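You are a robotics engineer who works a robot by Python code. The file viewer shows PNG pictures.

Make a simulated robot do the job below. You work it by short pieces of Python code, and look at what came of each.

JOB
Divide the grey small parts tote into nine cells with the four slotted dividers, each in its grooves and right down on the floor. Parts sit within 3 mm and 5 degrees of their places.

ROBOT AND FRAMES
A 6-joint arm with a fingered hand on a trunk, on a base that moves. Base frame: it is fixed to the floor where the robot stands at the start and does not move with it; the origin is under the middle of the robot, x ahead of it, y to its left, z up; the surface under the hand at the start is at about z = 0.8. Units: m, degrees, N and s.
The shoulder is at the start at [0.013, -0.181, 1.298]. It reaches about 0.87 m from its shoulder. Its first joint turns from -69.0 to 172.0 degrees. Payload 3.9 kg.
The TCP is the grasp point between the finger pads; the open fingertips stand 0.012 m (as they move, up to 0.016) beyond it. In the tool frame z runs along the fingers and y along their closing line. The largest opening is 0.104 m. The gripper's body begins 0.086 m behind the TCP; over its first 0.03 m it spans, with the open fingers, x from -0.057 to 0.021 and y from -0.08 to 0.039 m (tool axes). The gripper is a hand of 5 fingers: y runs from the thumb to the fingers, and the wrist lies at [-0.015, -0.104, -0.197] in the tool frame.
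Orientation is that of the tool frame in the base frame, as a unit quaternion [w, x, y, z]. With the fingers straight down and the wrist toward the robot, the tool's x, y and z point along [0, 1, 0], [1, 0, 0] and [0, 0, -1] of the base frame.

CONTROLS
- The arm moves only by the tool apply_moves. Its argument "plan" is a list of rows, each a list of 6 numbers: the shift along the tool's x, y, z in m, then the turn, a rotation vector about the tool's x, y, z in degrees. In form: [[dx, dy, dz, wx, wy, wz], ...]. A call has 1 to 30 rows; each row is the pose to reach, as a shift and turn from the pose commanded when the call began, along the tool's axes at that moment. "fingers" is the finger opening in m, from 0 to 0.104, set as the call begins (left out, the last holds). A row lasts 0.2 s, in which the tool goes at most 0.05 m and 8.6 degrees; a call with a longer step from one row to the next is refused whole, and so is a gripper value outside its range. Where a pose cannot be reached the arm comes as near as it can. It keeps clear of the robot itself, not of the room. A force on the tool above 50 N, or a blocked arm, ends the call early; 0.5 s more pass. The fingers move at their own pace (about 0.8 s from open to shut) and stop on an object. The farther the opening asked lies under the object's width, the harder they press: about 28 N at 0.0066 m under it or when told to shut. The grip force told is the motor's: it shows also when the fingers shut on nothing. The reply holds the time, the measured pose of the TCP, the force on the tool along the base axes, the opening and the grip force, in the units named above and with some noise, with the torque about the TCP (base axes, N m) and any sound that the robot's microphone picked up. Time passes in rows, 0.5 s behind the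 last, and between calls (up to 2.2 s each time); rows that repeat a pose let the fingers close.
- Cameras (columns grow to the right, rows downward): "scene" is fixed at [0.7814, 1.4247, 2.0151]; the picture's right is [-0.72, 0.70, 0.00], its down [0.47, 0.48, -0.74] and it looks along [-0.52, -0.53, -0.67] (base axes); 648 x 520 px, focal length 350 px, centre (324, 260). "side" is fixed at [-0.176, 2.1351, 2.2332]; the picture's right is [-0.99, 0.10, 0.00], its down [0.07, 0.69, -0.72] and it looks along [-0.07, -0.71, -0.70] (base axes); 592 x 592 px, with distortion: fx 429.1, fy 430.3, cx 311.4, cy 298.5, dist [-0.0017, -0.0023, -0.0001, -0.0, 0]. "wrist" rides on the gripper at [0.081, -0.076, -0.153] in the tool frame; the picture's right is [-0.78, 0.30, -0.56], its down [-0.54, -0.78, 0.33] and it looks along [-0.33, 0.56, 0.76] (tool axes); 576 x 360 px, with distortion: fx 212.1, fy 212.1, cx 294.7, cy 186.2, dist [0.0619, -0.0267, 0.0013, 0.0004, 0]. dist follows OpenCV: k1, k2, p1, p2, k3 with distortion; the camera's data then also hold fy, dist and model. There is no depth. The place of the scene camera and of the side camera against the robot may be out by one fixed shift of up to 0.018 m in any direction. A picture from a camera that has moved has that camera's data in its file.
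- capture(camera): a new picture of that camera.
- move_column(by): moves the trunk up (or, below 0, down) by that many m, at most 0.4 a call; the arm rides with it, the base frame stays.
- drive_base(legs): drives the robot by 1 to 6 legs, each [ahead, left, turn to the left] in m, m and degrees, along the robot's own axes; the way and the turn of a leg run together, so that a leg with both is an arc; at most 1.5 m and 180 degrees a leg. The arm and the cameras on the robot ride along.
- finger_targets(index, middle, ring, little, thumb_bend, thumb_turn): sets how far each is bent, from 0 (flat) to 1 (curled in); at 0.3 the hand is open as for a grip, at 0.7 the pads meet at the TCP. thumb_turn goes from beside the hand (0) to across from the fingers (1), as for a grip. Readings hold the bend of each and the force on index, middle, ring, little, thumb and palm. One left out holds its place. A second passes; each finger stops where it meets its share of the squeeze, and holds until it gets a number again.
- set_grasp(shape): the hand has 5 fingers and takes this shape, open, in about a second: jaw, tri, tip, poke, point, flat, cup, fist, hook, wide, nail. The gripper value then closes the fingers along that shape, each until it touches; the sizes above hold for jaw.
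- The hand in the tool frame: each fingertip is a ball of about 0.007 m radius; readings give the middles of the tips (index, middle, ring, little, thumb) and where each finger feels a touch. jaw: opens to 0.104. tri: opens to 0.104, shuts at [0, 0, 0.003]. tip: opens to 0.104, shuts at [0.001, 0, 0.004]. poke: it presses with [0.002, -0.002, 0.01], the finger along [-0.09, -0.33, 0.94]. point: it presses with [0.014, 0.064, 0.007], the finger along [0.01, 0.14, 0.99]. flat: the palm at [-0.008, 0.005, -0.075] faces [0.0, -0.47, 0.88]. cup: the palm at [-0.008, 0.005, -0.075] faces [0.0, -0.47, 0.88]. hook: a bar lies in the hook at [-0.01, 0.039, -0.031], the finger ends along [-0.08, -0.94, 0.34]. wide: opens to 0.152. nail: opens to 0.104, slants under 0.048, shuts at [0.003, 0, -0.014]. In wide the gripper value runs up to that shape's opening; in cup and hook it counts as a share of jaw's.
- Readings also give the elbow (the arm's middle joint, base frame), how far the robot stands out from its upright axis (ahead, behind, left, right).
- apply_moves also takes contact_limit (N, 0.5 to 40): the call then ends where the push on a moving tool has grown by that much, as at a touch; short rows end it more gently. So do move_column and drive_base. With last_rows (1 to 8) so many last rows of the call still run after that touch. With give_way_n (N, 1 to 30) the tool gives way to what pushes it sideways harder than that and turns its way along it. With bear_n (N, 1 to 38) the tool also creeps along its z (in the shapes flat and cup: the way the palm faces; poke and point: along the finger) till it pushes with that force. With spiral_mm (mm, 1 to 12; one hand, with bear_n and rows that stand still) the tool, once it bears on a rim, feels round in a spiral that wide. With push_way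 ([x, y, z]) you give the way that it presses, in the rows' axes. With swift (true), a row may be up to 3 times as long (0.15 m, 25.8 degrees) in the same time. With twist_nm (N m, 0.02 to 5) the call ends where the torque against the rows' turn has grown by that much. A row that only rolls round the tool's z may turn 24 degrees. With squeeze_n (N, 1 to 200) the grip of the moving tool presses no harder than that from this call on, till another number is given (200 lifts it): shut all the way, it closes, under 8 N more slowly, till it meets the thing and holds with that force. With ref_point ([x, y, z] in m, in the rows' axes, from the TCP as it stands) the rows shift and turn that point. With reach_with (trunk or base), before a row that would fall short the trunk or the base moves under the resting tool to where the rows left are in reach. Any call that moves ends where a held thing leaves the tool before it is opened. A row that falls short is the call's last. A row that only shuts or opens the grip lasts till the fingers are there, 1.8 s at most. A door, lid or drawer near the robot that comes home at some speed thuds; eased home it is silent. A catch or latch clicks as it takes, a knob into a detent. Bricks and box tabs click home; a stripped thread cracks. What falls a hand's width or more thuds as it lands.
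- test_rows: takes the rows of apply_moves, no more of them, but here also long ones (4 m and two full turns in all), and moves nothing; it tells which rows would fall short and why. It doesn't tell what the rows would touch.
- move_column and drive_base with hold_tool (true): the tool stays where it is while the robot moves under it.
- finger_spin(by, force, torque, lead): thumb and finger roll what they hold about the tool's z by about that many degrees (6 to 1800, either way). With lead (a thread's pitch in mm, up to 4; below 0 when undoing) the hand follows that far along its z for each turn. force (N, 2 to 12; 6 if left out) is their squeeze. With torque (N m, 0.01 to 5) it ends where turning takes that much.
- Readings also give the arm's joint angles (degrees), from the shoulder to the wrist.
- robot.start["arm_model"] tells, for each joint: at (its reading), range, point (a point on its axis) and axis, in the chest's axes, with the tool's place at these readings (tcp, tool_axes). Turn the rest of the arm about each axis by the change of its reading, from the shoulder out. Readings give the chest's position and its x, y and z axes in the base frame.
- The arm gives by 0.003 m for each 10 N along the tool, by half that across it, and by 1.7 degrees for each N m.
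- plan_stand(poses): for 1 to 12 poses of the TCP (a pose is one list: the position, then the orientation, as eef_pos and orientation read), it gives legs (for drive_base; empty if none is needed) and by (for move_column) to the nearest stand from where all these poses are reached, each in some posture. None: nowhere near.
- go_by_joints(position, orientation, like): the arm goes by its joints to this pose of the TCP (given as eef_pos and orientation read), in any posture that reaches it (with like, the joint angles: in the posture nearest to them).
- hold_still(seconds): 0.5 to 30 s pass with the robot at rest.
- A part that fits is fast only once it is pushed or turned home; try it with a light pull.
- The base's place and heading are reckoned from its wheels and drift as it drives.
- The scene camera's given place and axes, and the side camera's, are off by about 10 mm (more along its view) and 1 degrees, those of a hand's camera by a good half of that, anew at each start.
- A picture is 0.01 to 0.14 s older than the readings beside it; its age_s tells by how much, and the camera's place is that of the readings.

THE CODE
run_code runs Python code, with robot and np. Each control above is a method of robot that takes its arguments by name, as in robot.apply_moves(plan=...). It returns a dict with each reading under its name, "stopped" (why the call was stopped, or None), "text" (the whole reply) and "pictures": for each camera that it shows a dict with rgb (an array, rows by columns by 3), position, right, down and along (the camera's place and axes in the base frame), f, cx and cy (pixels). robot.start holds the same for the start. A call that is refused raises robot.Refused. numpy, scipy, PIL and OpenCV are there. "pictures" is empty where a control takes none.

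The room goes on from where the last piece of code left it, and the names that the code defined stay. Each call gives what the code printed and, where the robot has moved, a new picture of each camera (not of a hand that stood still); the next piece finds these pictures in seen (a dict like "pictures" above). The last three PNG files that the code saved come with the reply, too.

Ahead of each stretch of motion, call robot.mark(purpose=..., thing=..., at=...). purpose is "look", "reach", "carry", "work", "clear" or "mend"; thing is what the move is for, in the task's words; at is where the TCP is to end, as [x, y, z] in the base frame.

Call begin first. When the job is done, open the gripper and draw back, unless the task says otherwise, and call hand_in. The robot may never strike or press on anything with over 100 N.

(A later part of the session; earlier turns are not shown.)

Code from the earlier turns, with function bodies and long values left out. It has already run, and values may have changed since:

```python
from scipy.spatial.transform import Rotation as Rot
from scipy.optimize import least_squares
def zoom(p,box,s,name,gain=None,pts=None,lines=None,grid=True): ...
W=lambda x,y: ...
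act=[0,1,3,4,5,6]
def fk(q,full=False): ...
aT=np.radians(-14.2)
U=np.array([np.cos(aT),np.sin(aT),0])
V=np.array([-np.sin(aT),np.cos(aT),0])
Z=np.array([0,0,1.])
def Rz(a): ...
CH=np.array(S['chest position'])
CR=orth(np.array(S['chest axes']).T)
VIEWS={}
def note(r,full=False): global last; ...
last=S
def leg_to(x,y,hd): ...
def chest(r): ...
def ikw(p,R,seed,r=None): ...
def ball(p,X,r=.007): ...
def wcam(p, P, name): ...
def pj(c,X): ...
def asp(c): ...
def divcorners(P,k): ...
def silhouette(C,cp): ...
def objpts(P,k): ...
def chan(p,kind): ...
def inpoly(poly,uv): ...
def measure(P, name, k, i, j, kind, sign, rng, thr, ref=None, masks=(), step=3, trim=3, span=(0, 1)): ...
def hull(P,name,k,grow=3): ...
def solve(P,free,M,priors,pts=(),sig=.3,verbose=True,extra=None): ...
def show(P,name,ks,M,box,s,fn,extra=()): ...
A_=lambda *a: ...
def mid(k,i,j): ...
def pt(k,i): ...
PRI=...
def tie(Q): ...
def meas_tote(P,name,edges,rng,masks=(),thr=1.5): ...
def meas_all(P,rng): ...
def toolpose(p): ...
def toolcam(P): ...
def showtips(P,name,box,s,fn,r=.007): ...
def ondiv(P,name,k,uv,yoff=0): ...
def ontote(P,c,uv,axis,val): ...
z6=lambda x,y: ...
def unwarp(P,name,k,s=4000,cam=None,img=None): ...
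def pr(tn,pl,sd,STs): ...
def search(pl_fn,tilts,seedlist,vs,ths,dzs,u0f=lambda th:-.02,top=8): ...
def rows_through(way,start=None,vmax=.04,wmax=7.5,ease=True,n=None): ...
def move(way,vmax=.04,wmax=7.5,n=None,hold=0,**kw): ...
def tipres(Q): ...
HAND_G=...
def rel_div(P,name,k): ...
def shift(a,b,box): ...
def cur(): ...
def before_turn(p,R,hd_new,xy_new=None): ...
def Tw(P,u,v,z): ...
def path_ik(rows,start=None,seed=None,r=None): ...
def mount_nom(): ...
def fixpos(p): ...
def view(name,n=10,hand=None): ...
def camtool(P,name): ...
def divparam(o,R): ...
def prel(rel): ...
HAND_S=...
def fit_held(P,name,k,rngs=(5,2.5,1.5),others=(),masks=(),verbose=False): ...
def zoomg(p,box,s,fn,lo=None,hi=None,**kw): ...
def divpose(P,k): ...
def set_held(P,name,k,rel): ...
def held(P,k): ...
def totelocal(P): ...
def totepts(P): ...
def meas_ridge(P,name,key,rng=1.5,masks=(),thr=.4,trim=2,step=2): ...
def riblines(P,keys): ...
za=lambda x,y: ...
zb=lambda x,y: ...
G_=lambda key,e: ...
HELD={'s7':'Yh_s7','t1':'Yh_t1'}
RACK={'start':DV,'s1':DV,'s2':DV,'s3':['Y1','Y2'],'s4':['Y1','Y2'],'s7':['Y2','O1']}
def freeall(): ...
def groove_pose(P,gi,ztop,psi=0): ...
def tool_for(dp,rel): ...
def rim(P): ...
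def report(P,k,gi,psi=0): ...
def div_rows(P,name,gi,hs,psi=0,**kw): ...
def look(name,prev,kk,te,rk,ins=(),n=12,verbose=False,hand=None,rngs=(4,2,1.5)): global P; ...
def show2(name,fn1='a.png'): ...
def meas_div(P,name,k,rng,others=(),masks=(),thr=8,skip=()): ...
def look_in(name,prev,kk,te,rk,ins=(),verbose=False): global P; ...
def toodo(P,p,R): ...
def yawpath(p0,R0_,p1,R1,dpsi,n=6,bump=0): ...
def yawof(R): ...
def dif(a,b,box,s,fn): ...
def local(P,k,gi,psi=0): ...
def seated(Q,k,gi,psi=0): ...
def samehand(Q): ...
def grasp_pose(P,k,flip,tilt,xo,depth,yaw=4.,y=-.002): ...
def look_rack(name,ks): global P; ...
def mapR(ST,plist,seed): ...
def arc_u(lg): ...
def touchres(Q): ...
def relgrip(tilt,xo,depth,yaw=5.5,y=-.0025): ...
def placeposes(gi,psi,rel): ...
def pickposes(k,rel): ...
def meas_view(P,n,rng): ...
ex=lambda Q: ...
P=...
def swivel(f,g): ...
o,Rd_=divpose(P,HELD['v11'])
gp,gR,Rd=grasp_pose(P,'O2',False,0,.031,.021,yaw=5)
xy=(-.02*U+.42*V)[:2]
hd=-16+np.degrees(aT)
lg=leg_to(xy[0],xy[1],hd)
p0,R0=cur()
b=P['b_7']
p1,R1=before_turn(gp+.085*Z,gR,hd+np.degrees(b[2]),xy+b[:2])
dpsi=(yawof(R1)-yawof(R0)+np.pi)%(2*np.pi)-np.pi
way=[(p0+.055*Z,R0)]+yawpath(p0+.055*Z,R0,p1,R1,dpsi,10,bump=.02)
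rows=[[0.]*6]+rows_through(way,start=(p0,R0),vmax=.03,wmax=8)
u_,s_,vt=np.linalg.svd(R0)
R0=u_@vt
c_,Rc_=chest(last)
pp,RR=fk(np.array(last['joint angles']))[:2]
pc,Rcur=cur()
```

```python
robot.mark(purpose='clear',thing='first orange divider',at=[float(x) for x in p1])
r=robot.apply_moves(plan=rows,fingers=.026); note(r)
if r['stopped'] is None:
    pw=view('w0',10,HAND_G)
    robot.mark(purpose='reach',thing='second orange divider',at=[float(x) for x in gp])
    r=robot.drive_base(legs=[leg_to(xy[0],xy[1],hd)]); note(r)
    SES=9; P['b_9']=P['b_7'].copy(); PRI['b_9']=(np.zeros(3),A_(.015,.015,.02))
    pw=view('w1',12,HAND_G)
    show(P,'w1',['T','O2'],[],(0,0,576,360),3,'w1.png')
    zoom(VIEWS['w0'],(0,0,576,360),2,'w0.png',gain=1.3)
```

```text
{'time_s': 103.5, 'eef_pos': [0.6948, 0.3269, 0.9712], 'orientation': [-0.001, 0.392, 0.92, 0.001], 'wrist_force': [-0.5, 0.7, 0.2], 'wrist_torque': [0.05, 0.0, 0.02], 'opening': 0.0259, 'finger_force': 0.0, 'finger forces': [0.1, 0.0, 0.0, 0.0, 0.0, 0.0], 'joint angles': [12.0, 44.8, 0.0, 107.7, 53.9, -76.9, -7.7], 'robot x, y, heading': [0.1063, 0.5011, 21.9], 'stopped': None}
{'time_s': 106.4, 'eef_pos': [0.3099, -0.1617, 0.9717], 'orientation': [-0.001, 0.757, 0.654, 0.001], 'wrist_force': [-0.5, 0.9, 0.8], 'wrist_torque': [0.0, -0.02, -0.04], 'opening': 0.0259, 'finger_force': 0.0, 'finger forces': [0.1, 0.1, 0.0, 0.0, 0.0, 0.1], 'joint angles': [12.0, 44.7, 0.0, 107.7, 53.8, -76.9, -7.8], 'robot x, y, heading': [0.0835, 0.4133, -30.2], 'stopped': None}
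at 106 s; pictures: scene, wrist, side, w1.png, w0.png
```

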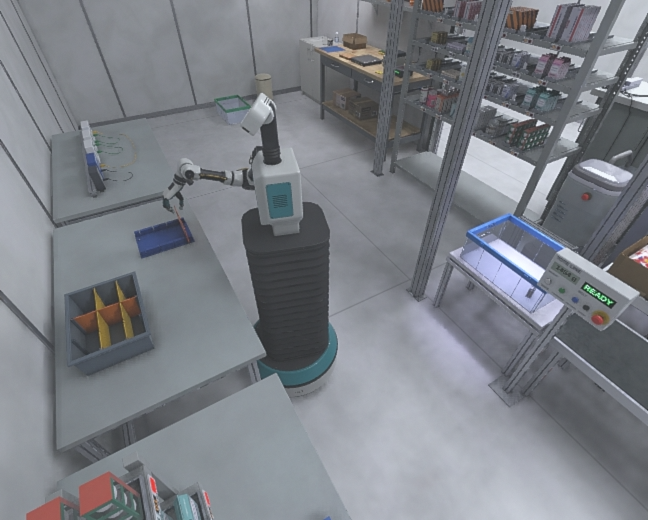

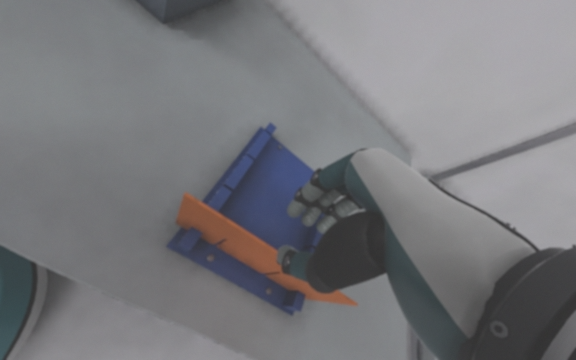

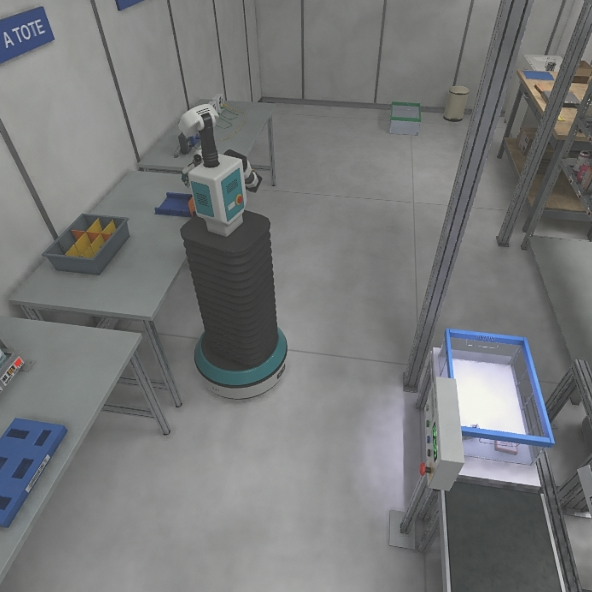

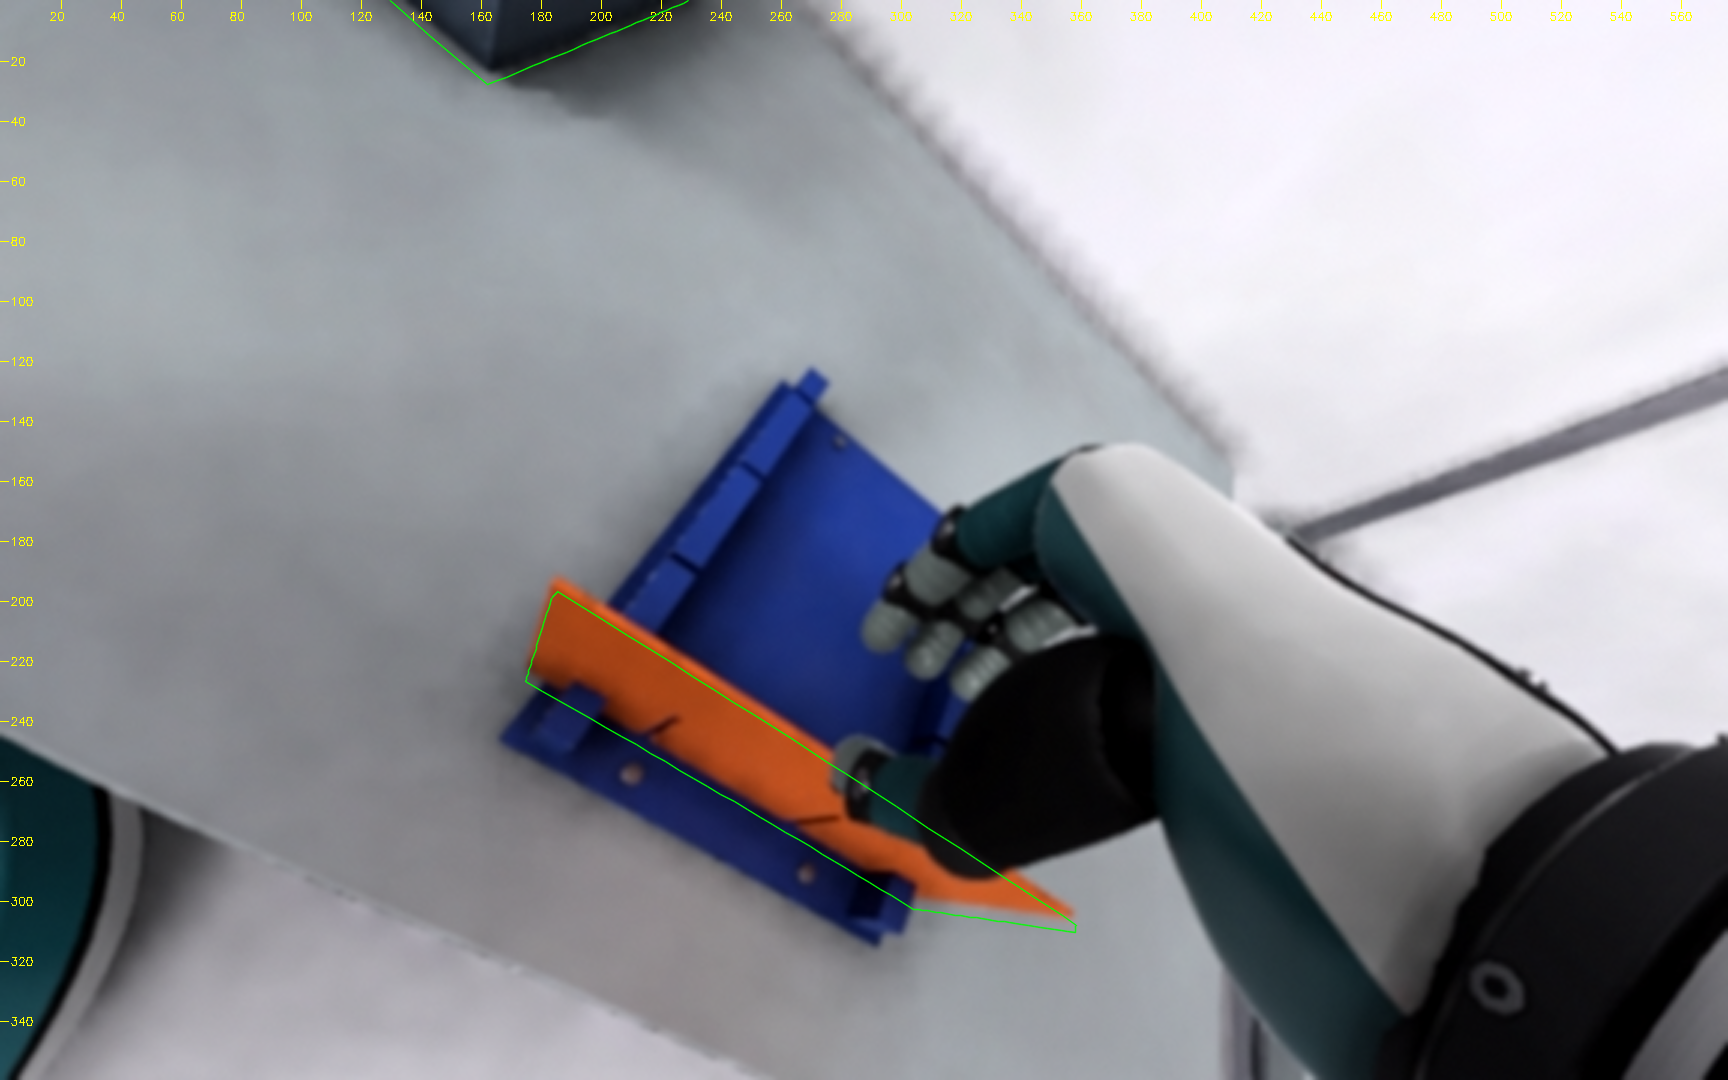

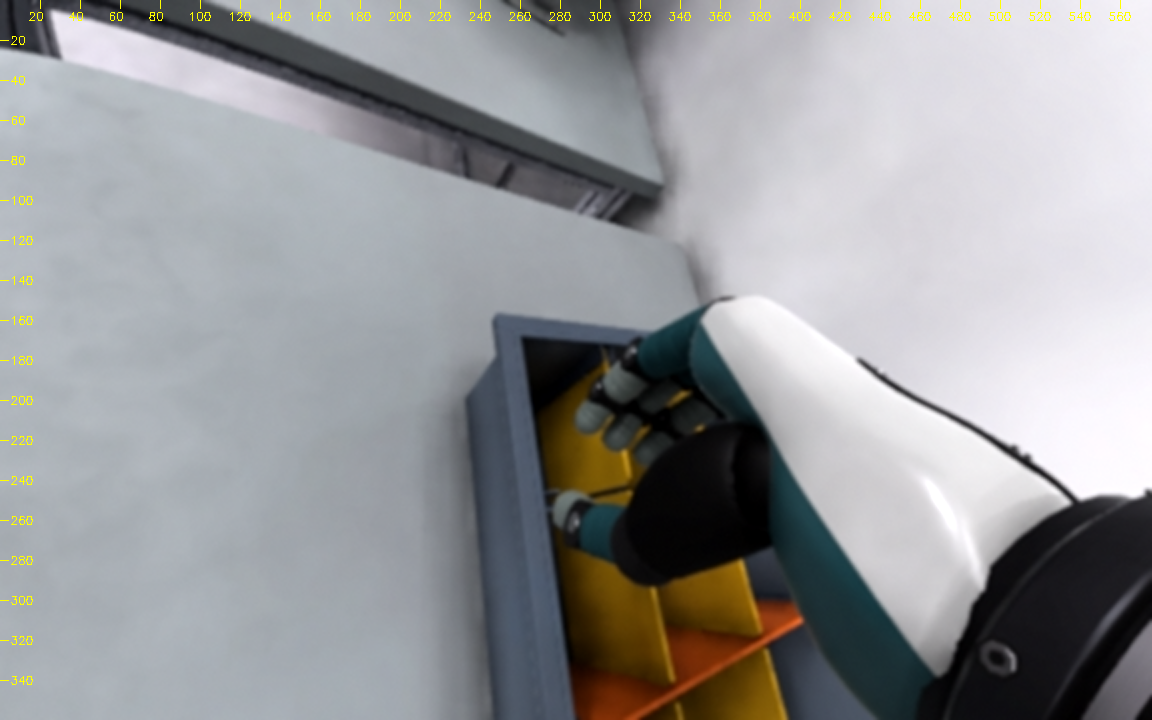

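```python
pts=[('w1',mid('O2',4,6),W(556,577),.7),('w1',mid('O2',0,2),W(1077,914),1.),('w1',pt('O2',5),W(529,668),1.),('w1',pt('T',10),W(490,72),1.)]
RACK['w1']=['O2']
P=solve(P,['b_9'],[],PRI,pts)
for rng in(3,2,1.5):
    M=meas_view(P,'w1',rng); P=solve(P,['b_9','v_w1'],M,PRI,pts[3:],verbose=rng<2)
show(P,'w1',['T','O2'],M,(140,160,400,330),6,'w1.png')
tp,tR=camtool(P,'w1'); d=tR.T@(gp-tp); print((d*1000).round(1),np.degrees(Rot.from_matrix(tR.T@gR).as_rotvec()).round(2))
```

```text
pts [[0.3, 0.0], [-1.5, -0.6], [-0.5, 0.0], [-0.3, 2.0]]
b_9 [-0.0028 -0.001  -0.017 ] +- [0.0018 0.001  0.0033]
w1 O2 0 1 15 med -0.02 sd 0.12 | w1 O2 1 5 37 med -0.00 sd 0.27 | w1 O2 2 6 37 med -0.01 sd 0.13 | w1 O2 4 5 9 med 0.01 sd 0.08 | 
pts [[-0.9, 1.8]]
b_9 [-0.0018 -0.0014 -0.0176] +- [0.0012 0.0008 0.0014]
v_w1 [-0.     -0.     -0.0001 -0.0001  0.0004 -0.    ] +- [0.0007 0.0007 0.0005 0.0007 0.0007 0.0007]
[ 2.2  1.4 82.9] [-0.03 -0.09 -0.35]
at 106 s; pictures: w1.png
```

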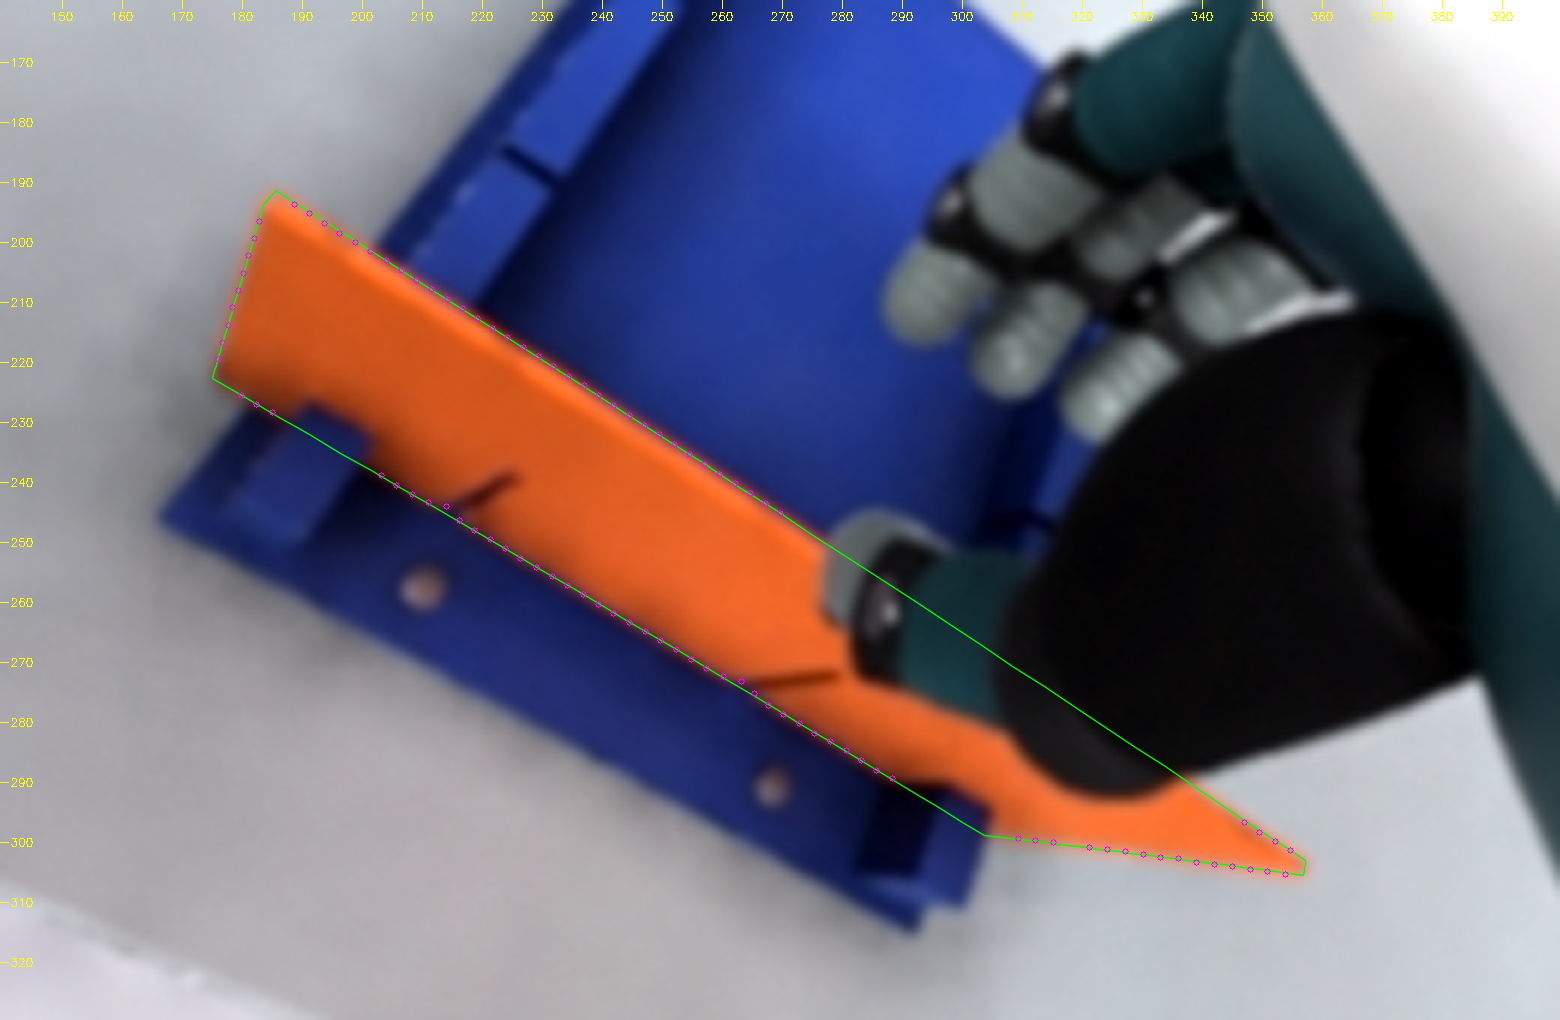

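```python
c=wcam(VIEWS['w1'],P,'w1'); o,Rd_=divpose(P,'O2')
for uv in[(225,238.7),(279,272.2)]:
    s=least_squares(lambda x:pj(c,o+Rd_@np.array([x[0],-.0015,x[1]]))[0]-np.array(uv),[0,.05]); print('slot',s.x.round(4))
gp,gR,Rd=grasp_pose(P,'O2',False,0,.0305,.021,yaw=5)
rows=rows_through([(gp+.05*Z,gR),(gp,gR)],start=camtool(P,'w1'),vmax=.025); print(np.round(rows,4))
robot.mark(purpose='reach',thing='second orange divider',at=[float(x) for x in toodo(P,gp,gR)[0]])
r=robot.apply_moves(plan=rows,fingers=.036); note(r)
M,d=look_rack('w2',['O2']); show(P,'w2',['O2'],M,(140,120,480,360),4,'w2.png')
```

```text
slot [0.0558 0.0529]
slot [-0.0302  0.0543]
[[ 0.0005  0.0004  0.0104 -0.0108 -0.0269 -0.1088]
 [ 0.0016  0.0012  0.0311 -0.0323 -0.0808 -0.3265]
 [ 0.0017  0.0013  0.0518 -0.0342 -0.0857 -0.3461]
 [ 0.0017  0.0013  0.0725 -0.0342 -0.0857 -0.3461]
 [ 0.0017  0.0013  0.0829 -0.0342 -0.0857 -0.3461]]
{'time_s': 107.9, 'eef_pos': [0.312, -0.1586, 0.8899], 'orientation': [-0.001, 0.757, 0.654, 0.001], 'wrist_force': [0.7, 0.3, 0.1], 'wrist_torque': [0.0, -0.02, -0.01], 'opening': 0.0346, 'finger_force': 0.1, 'finger forces': [0.0, 0.0, 0.0, 0.0, 0.1, 0.0], 'joint angles': [9.0, 36.6, 0.0, 99.5, 47.9, -70.3, -16.2], 'robot x, y, heading': [0.0836, 0.4133, -30.2], 'stopped': None}
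w2 O2 0 1 19 med 0.03 sd 0.17 | w2 O2 1 5 24 med -0.10 sd 0.29 | w2 O2 2 6 31 med -0.01 sd 0.14 | w2 O2 4 5 16 med 0.01 sd 0.07 | 
pts []
v_w2 [0.0004 0.0001 0.0004 0.0003 0.0007 0.0004] +- [0.0003 0.0002 0.0004 0.0009 0.0009 0.0009]
to grasp, tool frame [-0.9  0.2  1. ] [-0.04 -0.08 -0.27]
at 108 s; pictures: scene, wrist, side, w2.png
```

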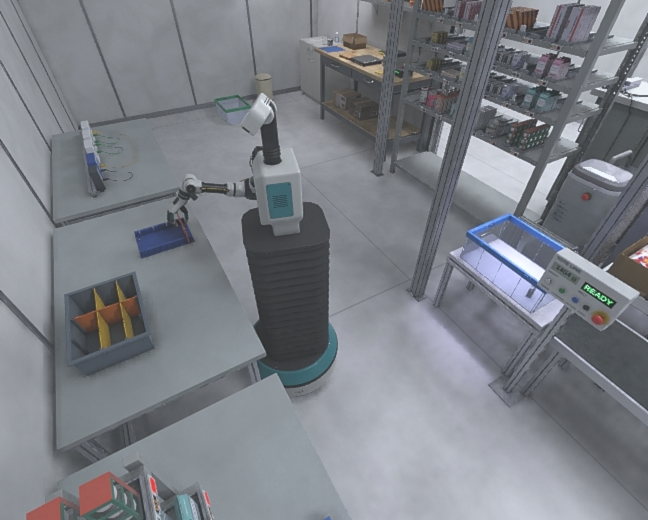

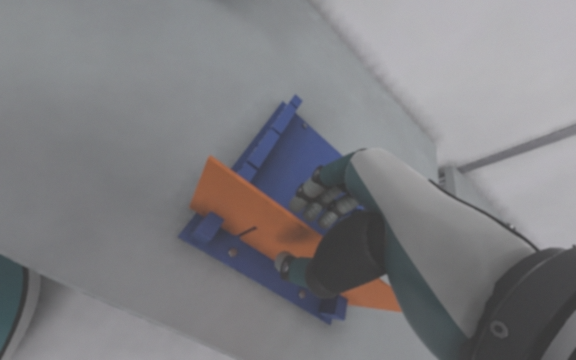

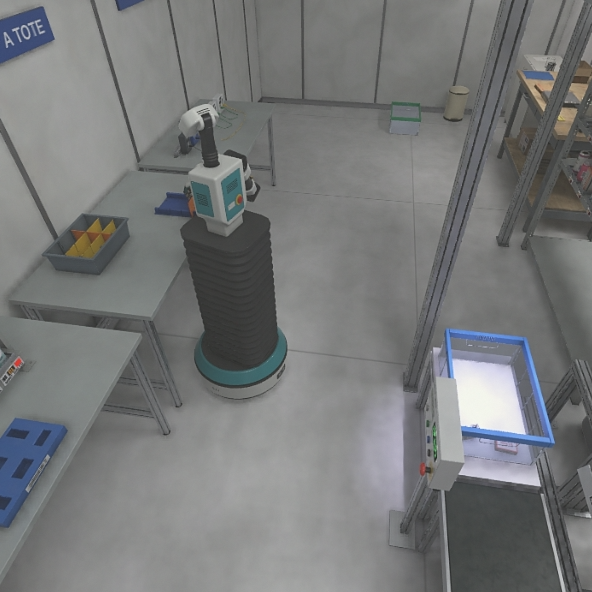

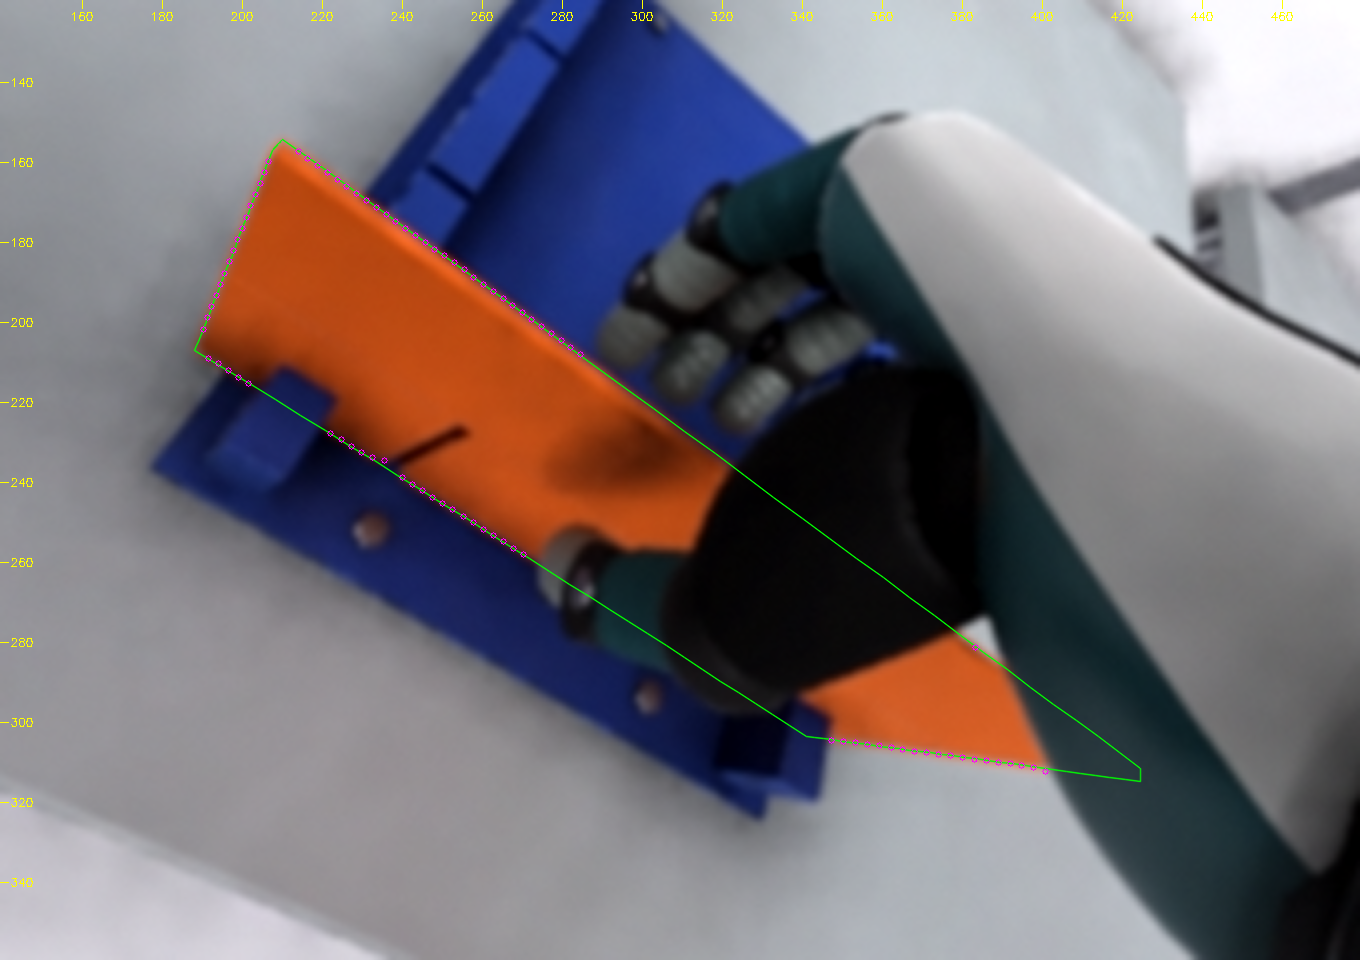

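```python
r=robot.apply_moves(plan=[[0.]*6],fingers=0.0); note(r); print(r['fingertips'],r['touch'])
pw=view('w3',12,HAND_S); HELD['w3']='Oh_w3'; set_held(P,'w3','Oh_w3',rel_div(P,'w3','O2')); P,Mh=fit_held(P,'w3','Oh_w3',others=[]); prel(held(P,'Oh_w3'))
show(P,'w3',['Oh_w3'],Mh,(140,120,480,360),4,'w3.png')
```

```text
{'time_s': 109.6, 'eef_pos': [0.3119, -0.1585, 0.8902], 'orientation': [-0.002, 0.754, 0.656, 0.002], 'wrist_force': [0.4, -0.1, 0.2], 'wrist_torque': [-0.01, 0.01, -0.05], 'opening': 0.0, 'finger_force': 28.2, 'finger forces': [14.5, 2.1, 2.3, 0.0, 18.3, 0.1], 'joint angles': [9.0, 36.8, 0.0, 99.5, 48.4, -70.4, -16.7], 'robot x, y, heading': [0.0836, 0.4133, -30.2], 'stopped': None}
[[0.0084, 0.0042, 0.0049], [-0.0111, 0.004, 0.0016], [-0.0282, 0.0019, 0.0019], [-0.0425, 0.0025, -0.012], [0.0014, -0.0084, 0.0026]] [[0.0092, 0.0003, 0.0052], [-0.0102, -0.0023, 0.0022], [-0.0285, -0.0032, 0.0023], None, [0.0004, -0.0046, 0.0032]]
in hand: top middle [-31.4  -5.8 -19.6] rot [-0.46  0.02  4.99]
at 110 s; pictures: scene, wrist, side, w3.png
```

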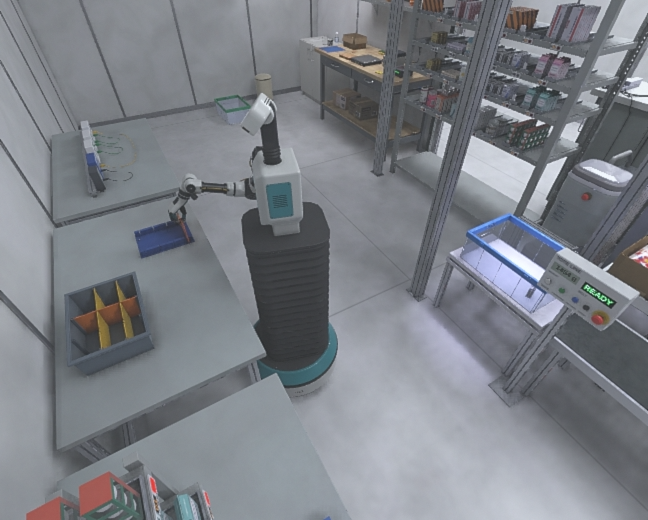

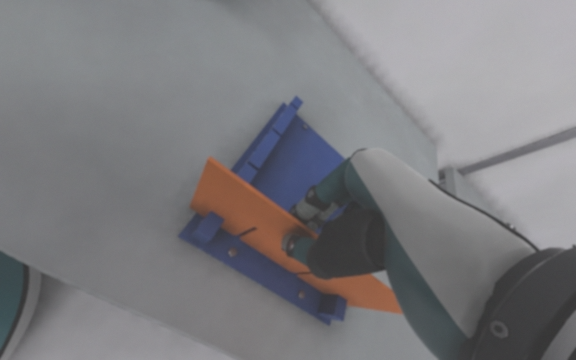

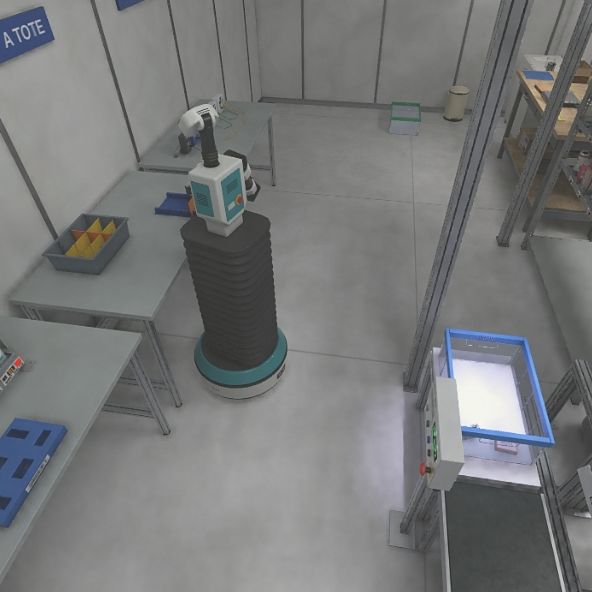

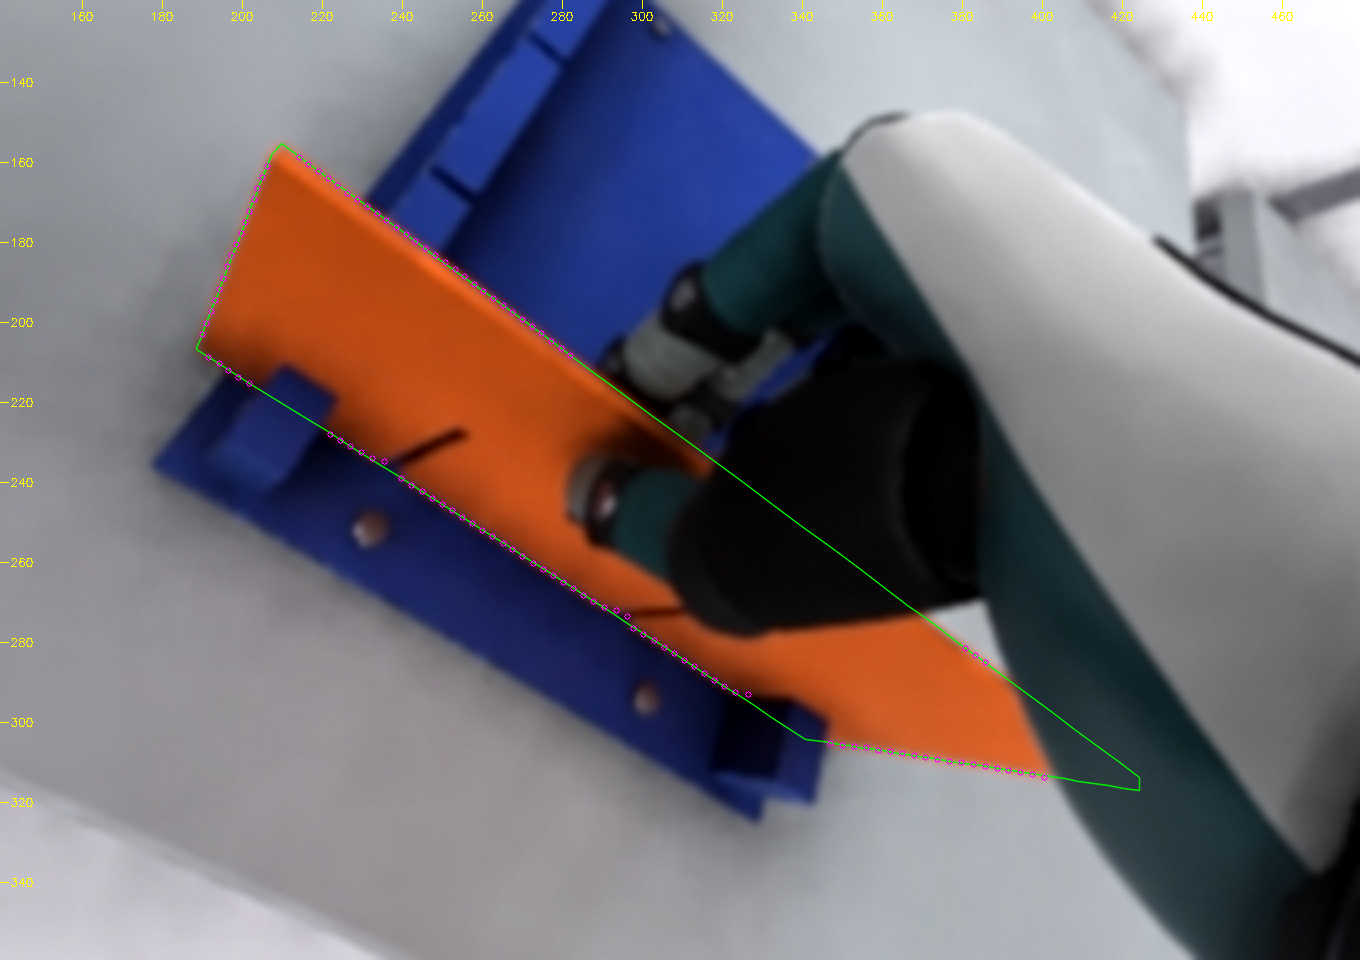

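```python
rel=held(P,'Oh_w3')
xy=(-.02*U+.36*V)[:2]; hd=57+np.degrees(aT); lg=leg_to(xy[0],xy[1],hd); print(lg,arc_u(lg))
tp,tR=tool_for(groove_pose(P,2,rim(P)+.025+P['Ho'][0],90),rel); b=P['b_9']
p1,R1=before_turn(tp,tR,hd+np.degrees(b[2]),xy+b[:2]); pc,Rcur=cur()
dpsi=(yawof(R1)-yawof(Rcur)+np.pi)%(2*np.pi)-np.pi; print(tp,p1,np.degrees(dpsi))
way=[(pc+.055*Z,Rcur)]+[(pc+.055*Z+(p1-pc-.055*Z)*np.array([t*t*(3-2*t)*.5+t*.5]*2+[min(1,np.sin(min(1,t*1.6)*np.pi/2))]),R_) for t,(_,R_) in zip(np.linspace(0,1,9)[1:],yawpath(pc,Rcur,p1,R1,dpsi,8))]
rows=rows_through(way,start=(pc,Rcur),vmax=.028,wmax=7)
print(np.round(rows,3)); print(path_ik(np.array(rows),start=(pc,Rcur))); print(robot.test_rows(plan=rows)['text'])
```

```text
[-0.02260536238980614, -0.06150028451070483, 73.0] [-0.021 -0.024 -0.027 -0.029 -0.03  -0.03  -0.03  -0.028 -0.026 -0.024 -0.02 ]
[0.78852839 0.28642733 1.02256189] [ 0.2437127  -0.29318588  1.02256189] 16.510187641100252
[[  0.      0.     -0.013   0.      0.     -0.   ]
 [  0.      0.     -0.04    0.      0.     -0.   ]
 [ -0.005  -0.002  -0.065   0.029  -0.016  -0.878]
 [ -0.018  -0.006  -0.088   0.095  -0.053  -2.872]
 [ -0.035  -0.013  -0.107   0.158  -0.092  -4.838]
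 [ -0.056  -0.02   -0.122   0.223  -0.133  -6.875]
 [ -0.079  -0.028  -0.131   0.29   -0.181  -9.072]
 [ -0.104  -0.037  -0.133   0.363  -0.236 -11.5  ]
 [ -0.13   -0.045  -0.133   0.447  -0.304 -14.375]
 [ -0.142  -0.05   -0.133   0.507  -0.358 -16.509]]
[[ 10.   38.  100.   50.  -71.  -16.    0.   44. ]
 [ 10.   41.  103.   51.  -74.  -13.    0.   41. ]
 [ 12.   44.  105.   55.  -75.  -12.    0.   39. ]
 [ 13.   48.  104.   60.  -76.  -13.    0.   37. ]
 [ 16.   52.  102.   66.  -77.  -16.    0.   33. ]
 [ 18.   54.   98.   70.  -78.  -21.    0.   31. ]
 [ 22.   56.   92.   74.  -80.  -27.    0.   29. ]
 [ 26.   55.   85.   76.  -83.  -35.    0.1  30. ]
 [ 32.   54.   76.   75.  -87.  -44.    0.1  28. ]
 [ 36.   53.   71.   74.  -90.  -49.    0.   25. ]]
every row is in reach
fingertips at the last pose, as now bent (base frame): [[0.245, -0.285, 1.017], [0.247, -0.304, 1.02], [0.248, -0.321, 1.021], [0.25, -0.336, 1.035], [0.233, -0.294, 1.019]]
at 110 s; pictures: scene, wrist, side
```

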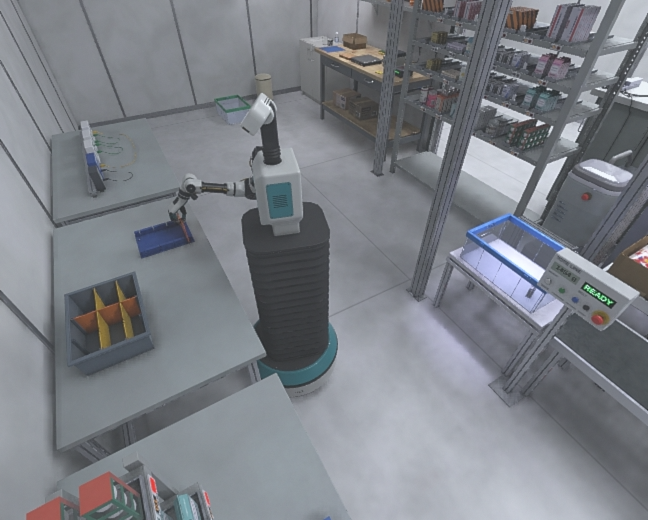

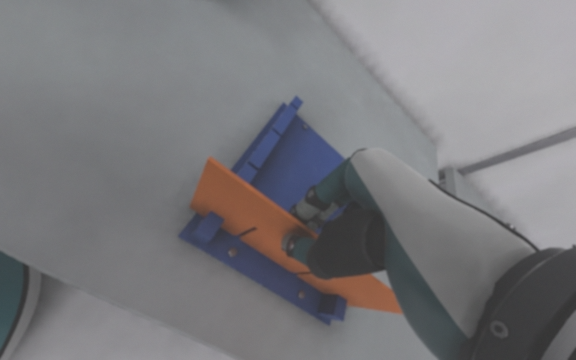

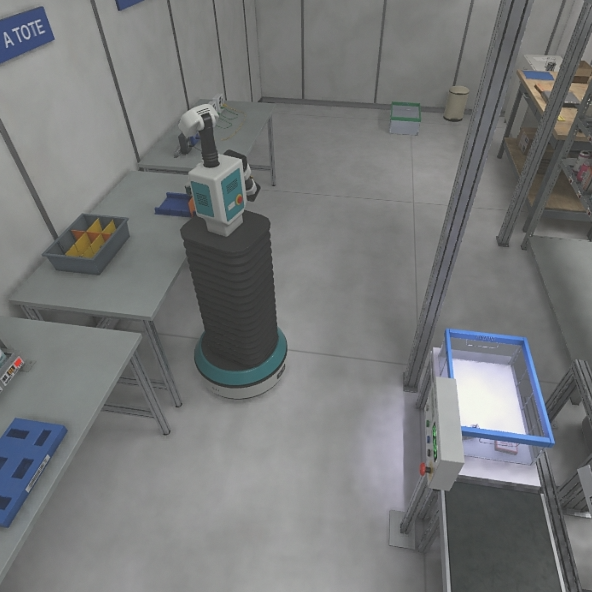

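```python
tend=tool_for(groove_pose(P,2,rim(P)-.1088+P['Ho'][0],90),rel)
robot.mark(purpose='carry',thing='second orange divider',at=[float(x) for x in toodo(P,*tend)[0]])
r=robot.apply_moves(plan=rows); note(r); print(r['fingertips'],r['touch'])
pw=view('w4',12,HAND_S); HELD['w4']='Oh_w4'; set_held(P,'w4','Oh_w4',held(P,'Oh_w3')); P,Mh=fit_held(P,'w4','Oh_w4',rngs=(9,5,2.5,1.5),others=[],verbose=True); prel(held(P,'Oh_w4'))
show(P,'w4',['Oh_w4'],Mh,(140,120,480,360),4,'w4.png')
```

```text
{'time_s': 112.7, 'eef_pos': [0.2435, -0.2919, 1.0209], 'orientation': [-0.003, 0.655, 0.756, -0.005], 'wrist_force': [0.1, 0.1, 0.0], 'wrist_torque': [0.03, 0.01, 0.01], 'opening': 0.0, 'finger_force': 28.4, 'finger forces': [19.3, 3.3, 4.3, 0.1, 26.7, 0.1], 'joint angles': [34.4, 53.5, 0.0, 73.2, 74.4, -89.1, -47.6], 'robot x, y, heading': [0.0836, 0.4133, -30.2], 'stopped': None}
[[0.0054, 0.0047, 0.0045], [-0.0094, 0.0031, 0.0026], [-0.0273, -0.0002, -0.0003], [-0.0425, 0.0025, -0.012], [0.0004, -0.0081, 0.0014]] [[0.0064, 0.0002, 0.0038], [-0.0086, -0.0018, 0.0024], [-0.0264, -0.0054, -0.0005], None, [0.0018, -0.0041, 0.0027]]
w4 Oh_w4 0 1 21 med 0.03 sd 0.14 | w4 Oh_w4 1 5 60 med -0.08 sd 0.27 | w4 Oh_w4 2 6 36 med 0.01 sd 0.09 | w4 Oh_w4 4 5 18 med 0.01 sd 0.05 | 
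pts []
Oh_w4 [-0.03   -0.0065 -0.021   0.0483 -0.0203  0.1473] +- [0.0002 0.0004 0.0006 0.0024 0.0031 0.0022]
in hand: top middle [-30.   -6.5 -21. ] rot [ 2.77 -1.16  8.44]
at 113 s; pictures: scene, wrist, side, w4.png
```

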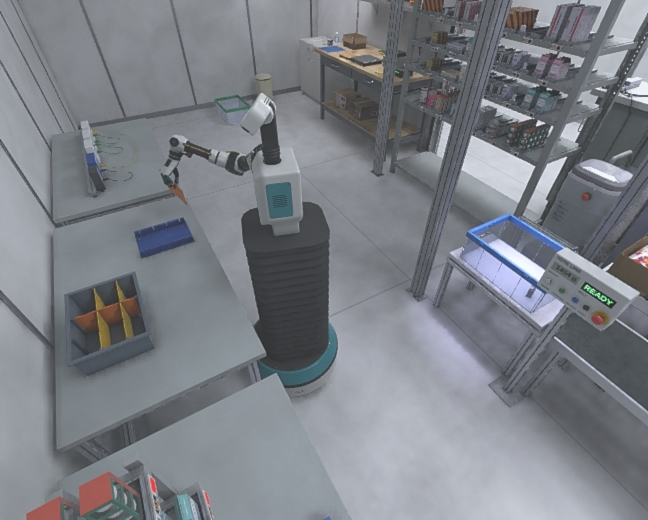

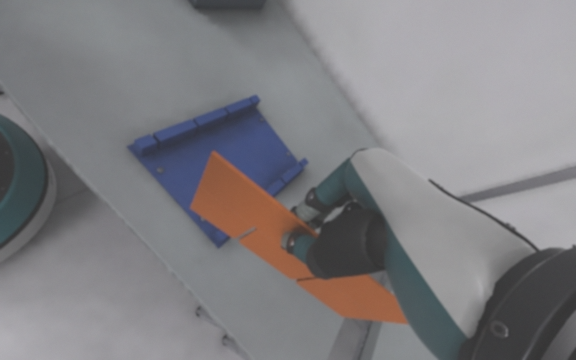

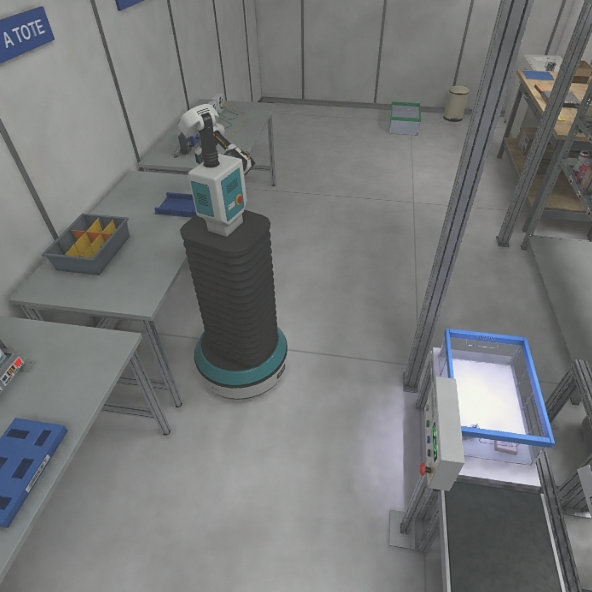

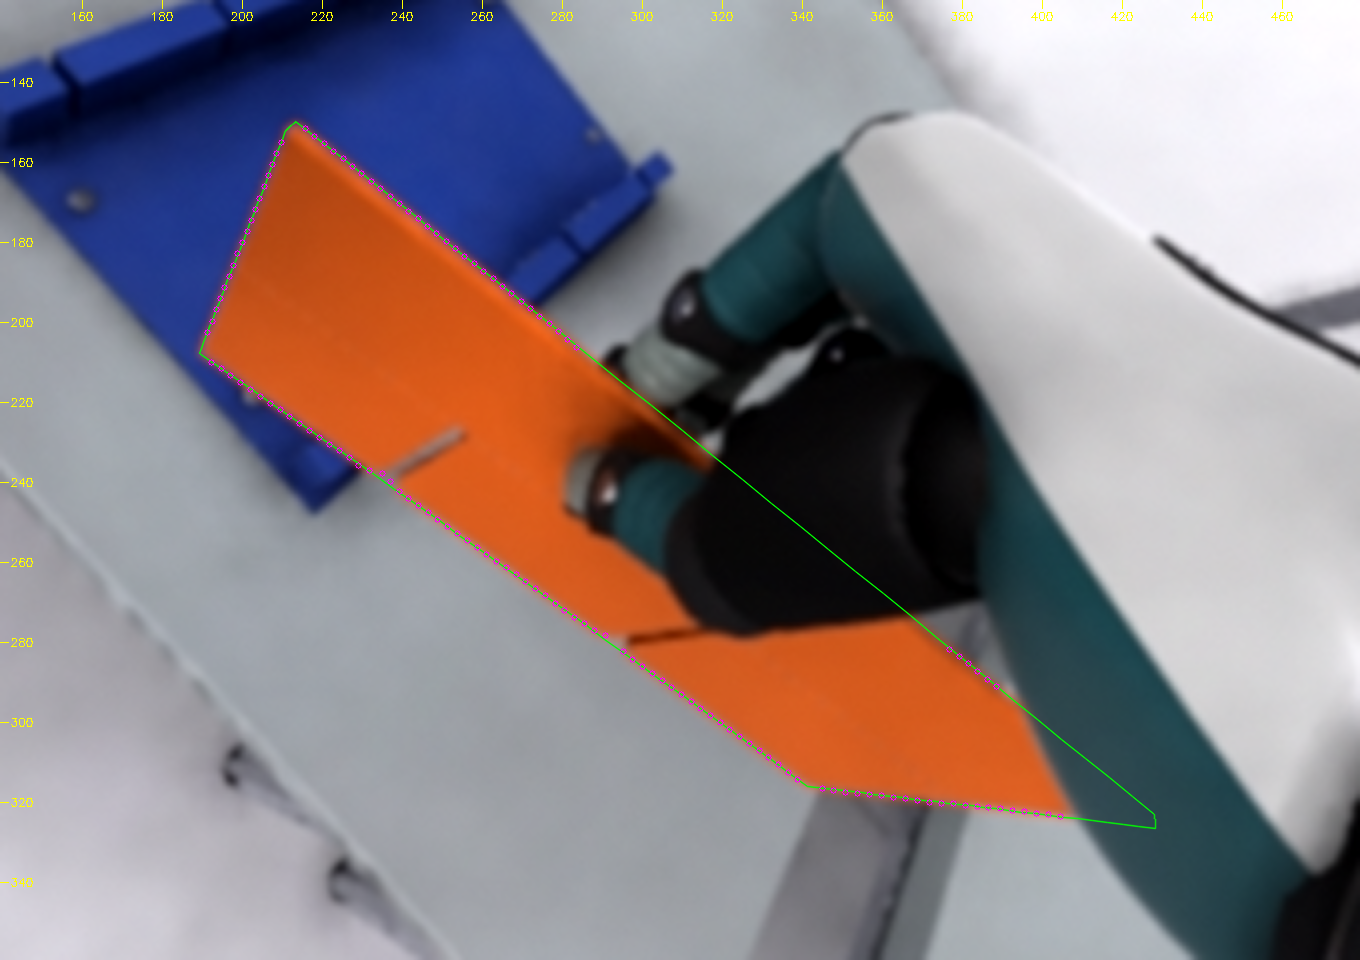

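```python
rel=held(P,'Oh_w4'); print('lowest',divcorners(P,'Oh_w4')[:,2].min(),rim(P))
ST=[(u,v,th,0) for u in(-.02,-.015) for v in np.arange(.28,.46,.02) for th in np.arange(48,68,1.5)]
M_,Q=mapR(ST,placeposes(2,90,rel),[34,53,0,73,74,-89,-47]); 
o,Rd_=divpose(P,'Oh_w4'); bx,by,bh=last['robot x, y, heading']; b=P['b_9']; cfit=np.r_[bx+b[0],by+b[1],0]; hfit=np.radians(bh)+b[2]
loc=Rz(-hfit)@(o-cfit); ylo=yawof(Rd_)-hfit; go,gRr=groove_pose(P,2,o[2],90)
res=[]
for s,m in zip(ST,M_):
    h=np.radians(s[2])+aT; pp=s[0]*U+s[1]*V+Rz(h)@loc; res.append((m,np.linalg.norm((pp-go)[:2])*1000,np.degrees(ylo+h-yawof(gRr))))
res=np.array(res); sc=res[:,0]-res[:,1]*.1-np.abs(res[:,2])*.3
for j in np.argsort(-sc)[:8]: print(np.round(ST[j],3),res[j].round(1),Q[j].round(0).tolist())
```

```text
lowest 0.934978488132413 0.913181790931845
[-0.015  0.34  60.     0.   ] [23.1 32.6  0.1] [[33.0, 59.0, 0.0, 69.0, 83.0, -87.0, -52.0], [30.0, 54.0, 0.0, 62.0, 81.0, -82.0, -60.0], [34.0, 48.0, 0.0, 48.0, 76.0, -78.0, -71.0]]
[-0.015  0.36  58.5    0.   ] [23.4 32.9 -1.4] [[33.0, 59.0, 0.0, 69.0, 84.0, -88.0, -53.0], [30.0, 54.0, 0.0, 62.0, 81.0, -83.0, -61.0], [33.0, 48.0, 0.0, 48.0, 76.0, -79.0, -72.0]]
[-0.015  0.38  57.     0.   ] [23.3 33.5 -2.9] [[33.0, 59.0, 0.0, 69.0, 85.0, -89.0, -54.0], [30.0, 54.0, 0.0, 62.0, 82.0, -84.0, -62.0], [34.0, 48.0, 0.0, 48.0, 77.0, -80.0, -73.0]]
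[-0.015  0.34  58.5    0.   ] [20.6 12.9 -1.4] [[37.0, 55.0, 0.0, 67.0, 79.0, -90.0, -53.0], [34.0, 51.0, 0.0, 60.0, 77.0, -84.0, -61.0], [37.0, 45.0, 0.0, 46.0, 73.0, -79.0, -72.0]]
[-0.015  0.36  57.     0.   ] [21.  13.6 -2.9] [[37.0, 55.0, 0.0, 67.0, 80.0, -90.0, -54.0], [34.0, 51.0, 0.0, 60.0, 78.0, -85.0, -62.0], [37.0, 45.0, 0.0, 46.0, 73.0, -80.0, -73.0]]
[-0.015  0.32  61.5    0.   ] [22.4 32.9  1.6] [[34.0, 58.0, 0.0, 68.0, 82.0, -87.0, -51.0], [31.0, 54.0, 0.0, 61.0, 80.0, -81.0, -59.0], [34.0, 47.0, 0.0, 47.0, 75.0, -77.0, -70.0]]
[-0.015  0.32  60.     0.   ] [19.8 13.3  0.1] [[37.0, 55.0, 0.0, 67.0, 78.0, -89.0, -52.0], [34.0, 51.0, 0.0, 60.0, 76.0, -83.0, -60.0], [38.0, 45.0, 0.0, 45.0, 72.0, -78.0, -72.0]]
[-0.015  0.38  55.5    0.   ] [20.9 14.8 -4.4] [[37.0, 55.0, 0.0, 67.0, 81.0, -91.0, -55.0], [34.0, 51.0, 0.0, 60.0, 78.0, -86.0, -63.0], [37.0, 45.0, 0.0, 46.0, 73.0, -81.0, -75.0]]
at 113 s; pictures: none, as the robot has not moved
```

```python
xy=(-.016*U+.34*V)[:2]-b[:2]; hd=59.5+np.degrees(aT-b[2]); lg=leg_to(xy[0],xy[1],hd); print(lg,arc_u(lg))
r=robot.drive_base(legs=[lg]); note(r)
SES=10; P['b_10']=P['b_9'].copy(); PRI['b_10']=(np.zeros(3),A_(.015,.015,.02))
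pw=view('x1',12,HAND_S); HELD['x1']='Oh_x1'; set_held(P,'x1','Oh_x1',held(P,'Oh_w4')); P,Mh=fit_held(P,'x1','Oh_x1',rngs=(4,2.5,1.5),others=[]); prel(held(P,'Oh_x1'))
show(P,'x1',['T','Oh_x1','Ya','Yb','Oa'],Mh,(0,0,576,360),3,'x1.png')
```

```text
[-0.026722657070968468, -0.08160711176068831, 76.50627542400812] [-0.021 -0.025 -0.028 -0.03  -0.031 -0.031 -0.03  -0.028 -0.024 -0.02  -0.015]
{'time_s': 116.2, 'eef_pos': [0.7904, 0.3168, 1.0212], 'orientation': [0.002, 0.048, 0.999, -0.004], 'wrist_force': [0.2, -0.8, -0.3], 'wrist_torque': [0.03, 0.02, 0.01], 'opening': 0.0, 'finger_force': 28.5, 'finger forces': [18.9, 2.7, 4.3, 0.0, 25.8, 0.0], 'joint angles': [34.3, 53.7, 0.0, 73.2, 74.9, -88.8, -47.8], 'robot x, y, heading': [0.0736, 0.3308, 46.1], 'stopped': None}
in hand: top middle [-31.   -6.1 -20.5] rot [ 3.29 -0.81  8.47]
at 116 s; pictures: scene, wrist, side, x1.png
```

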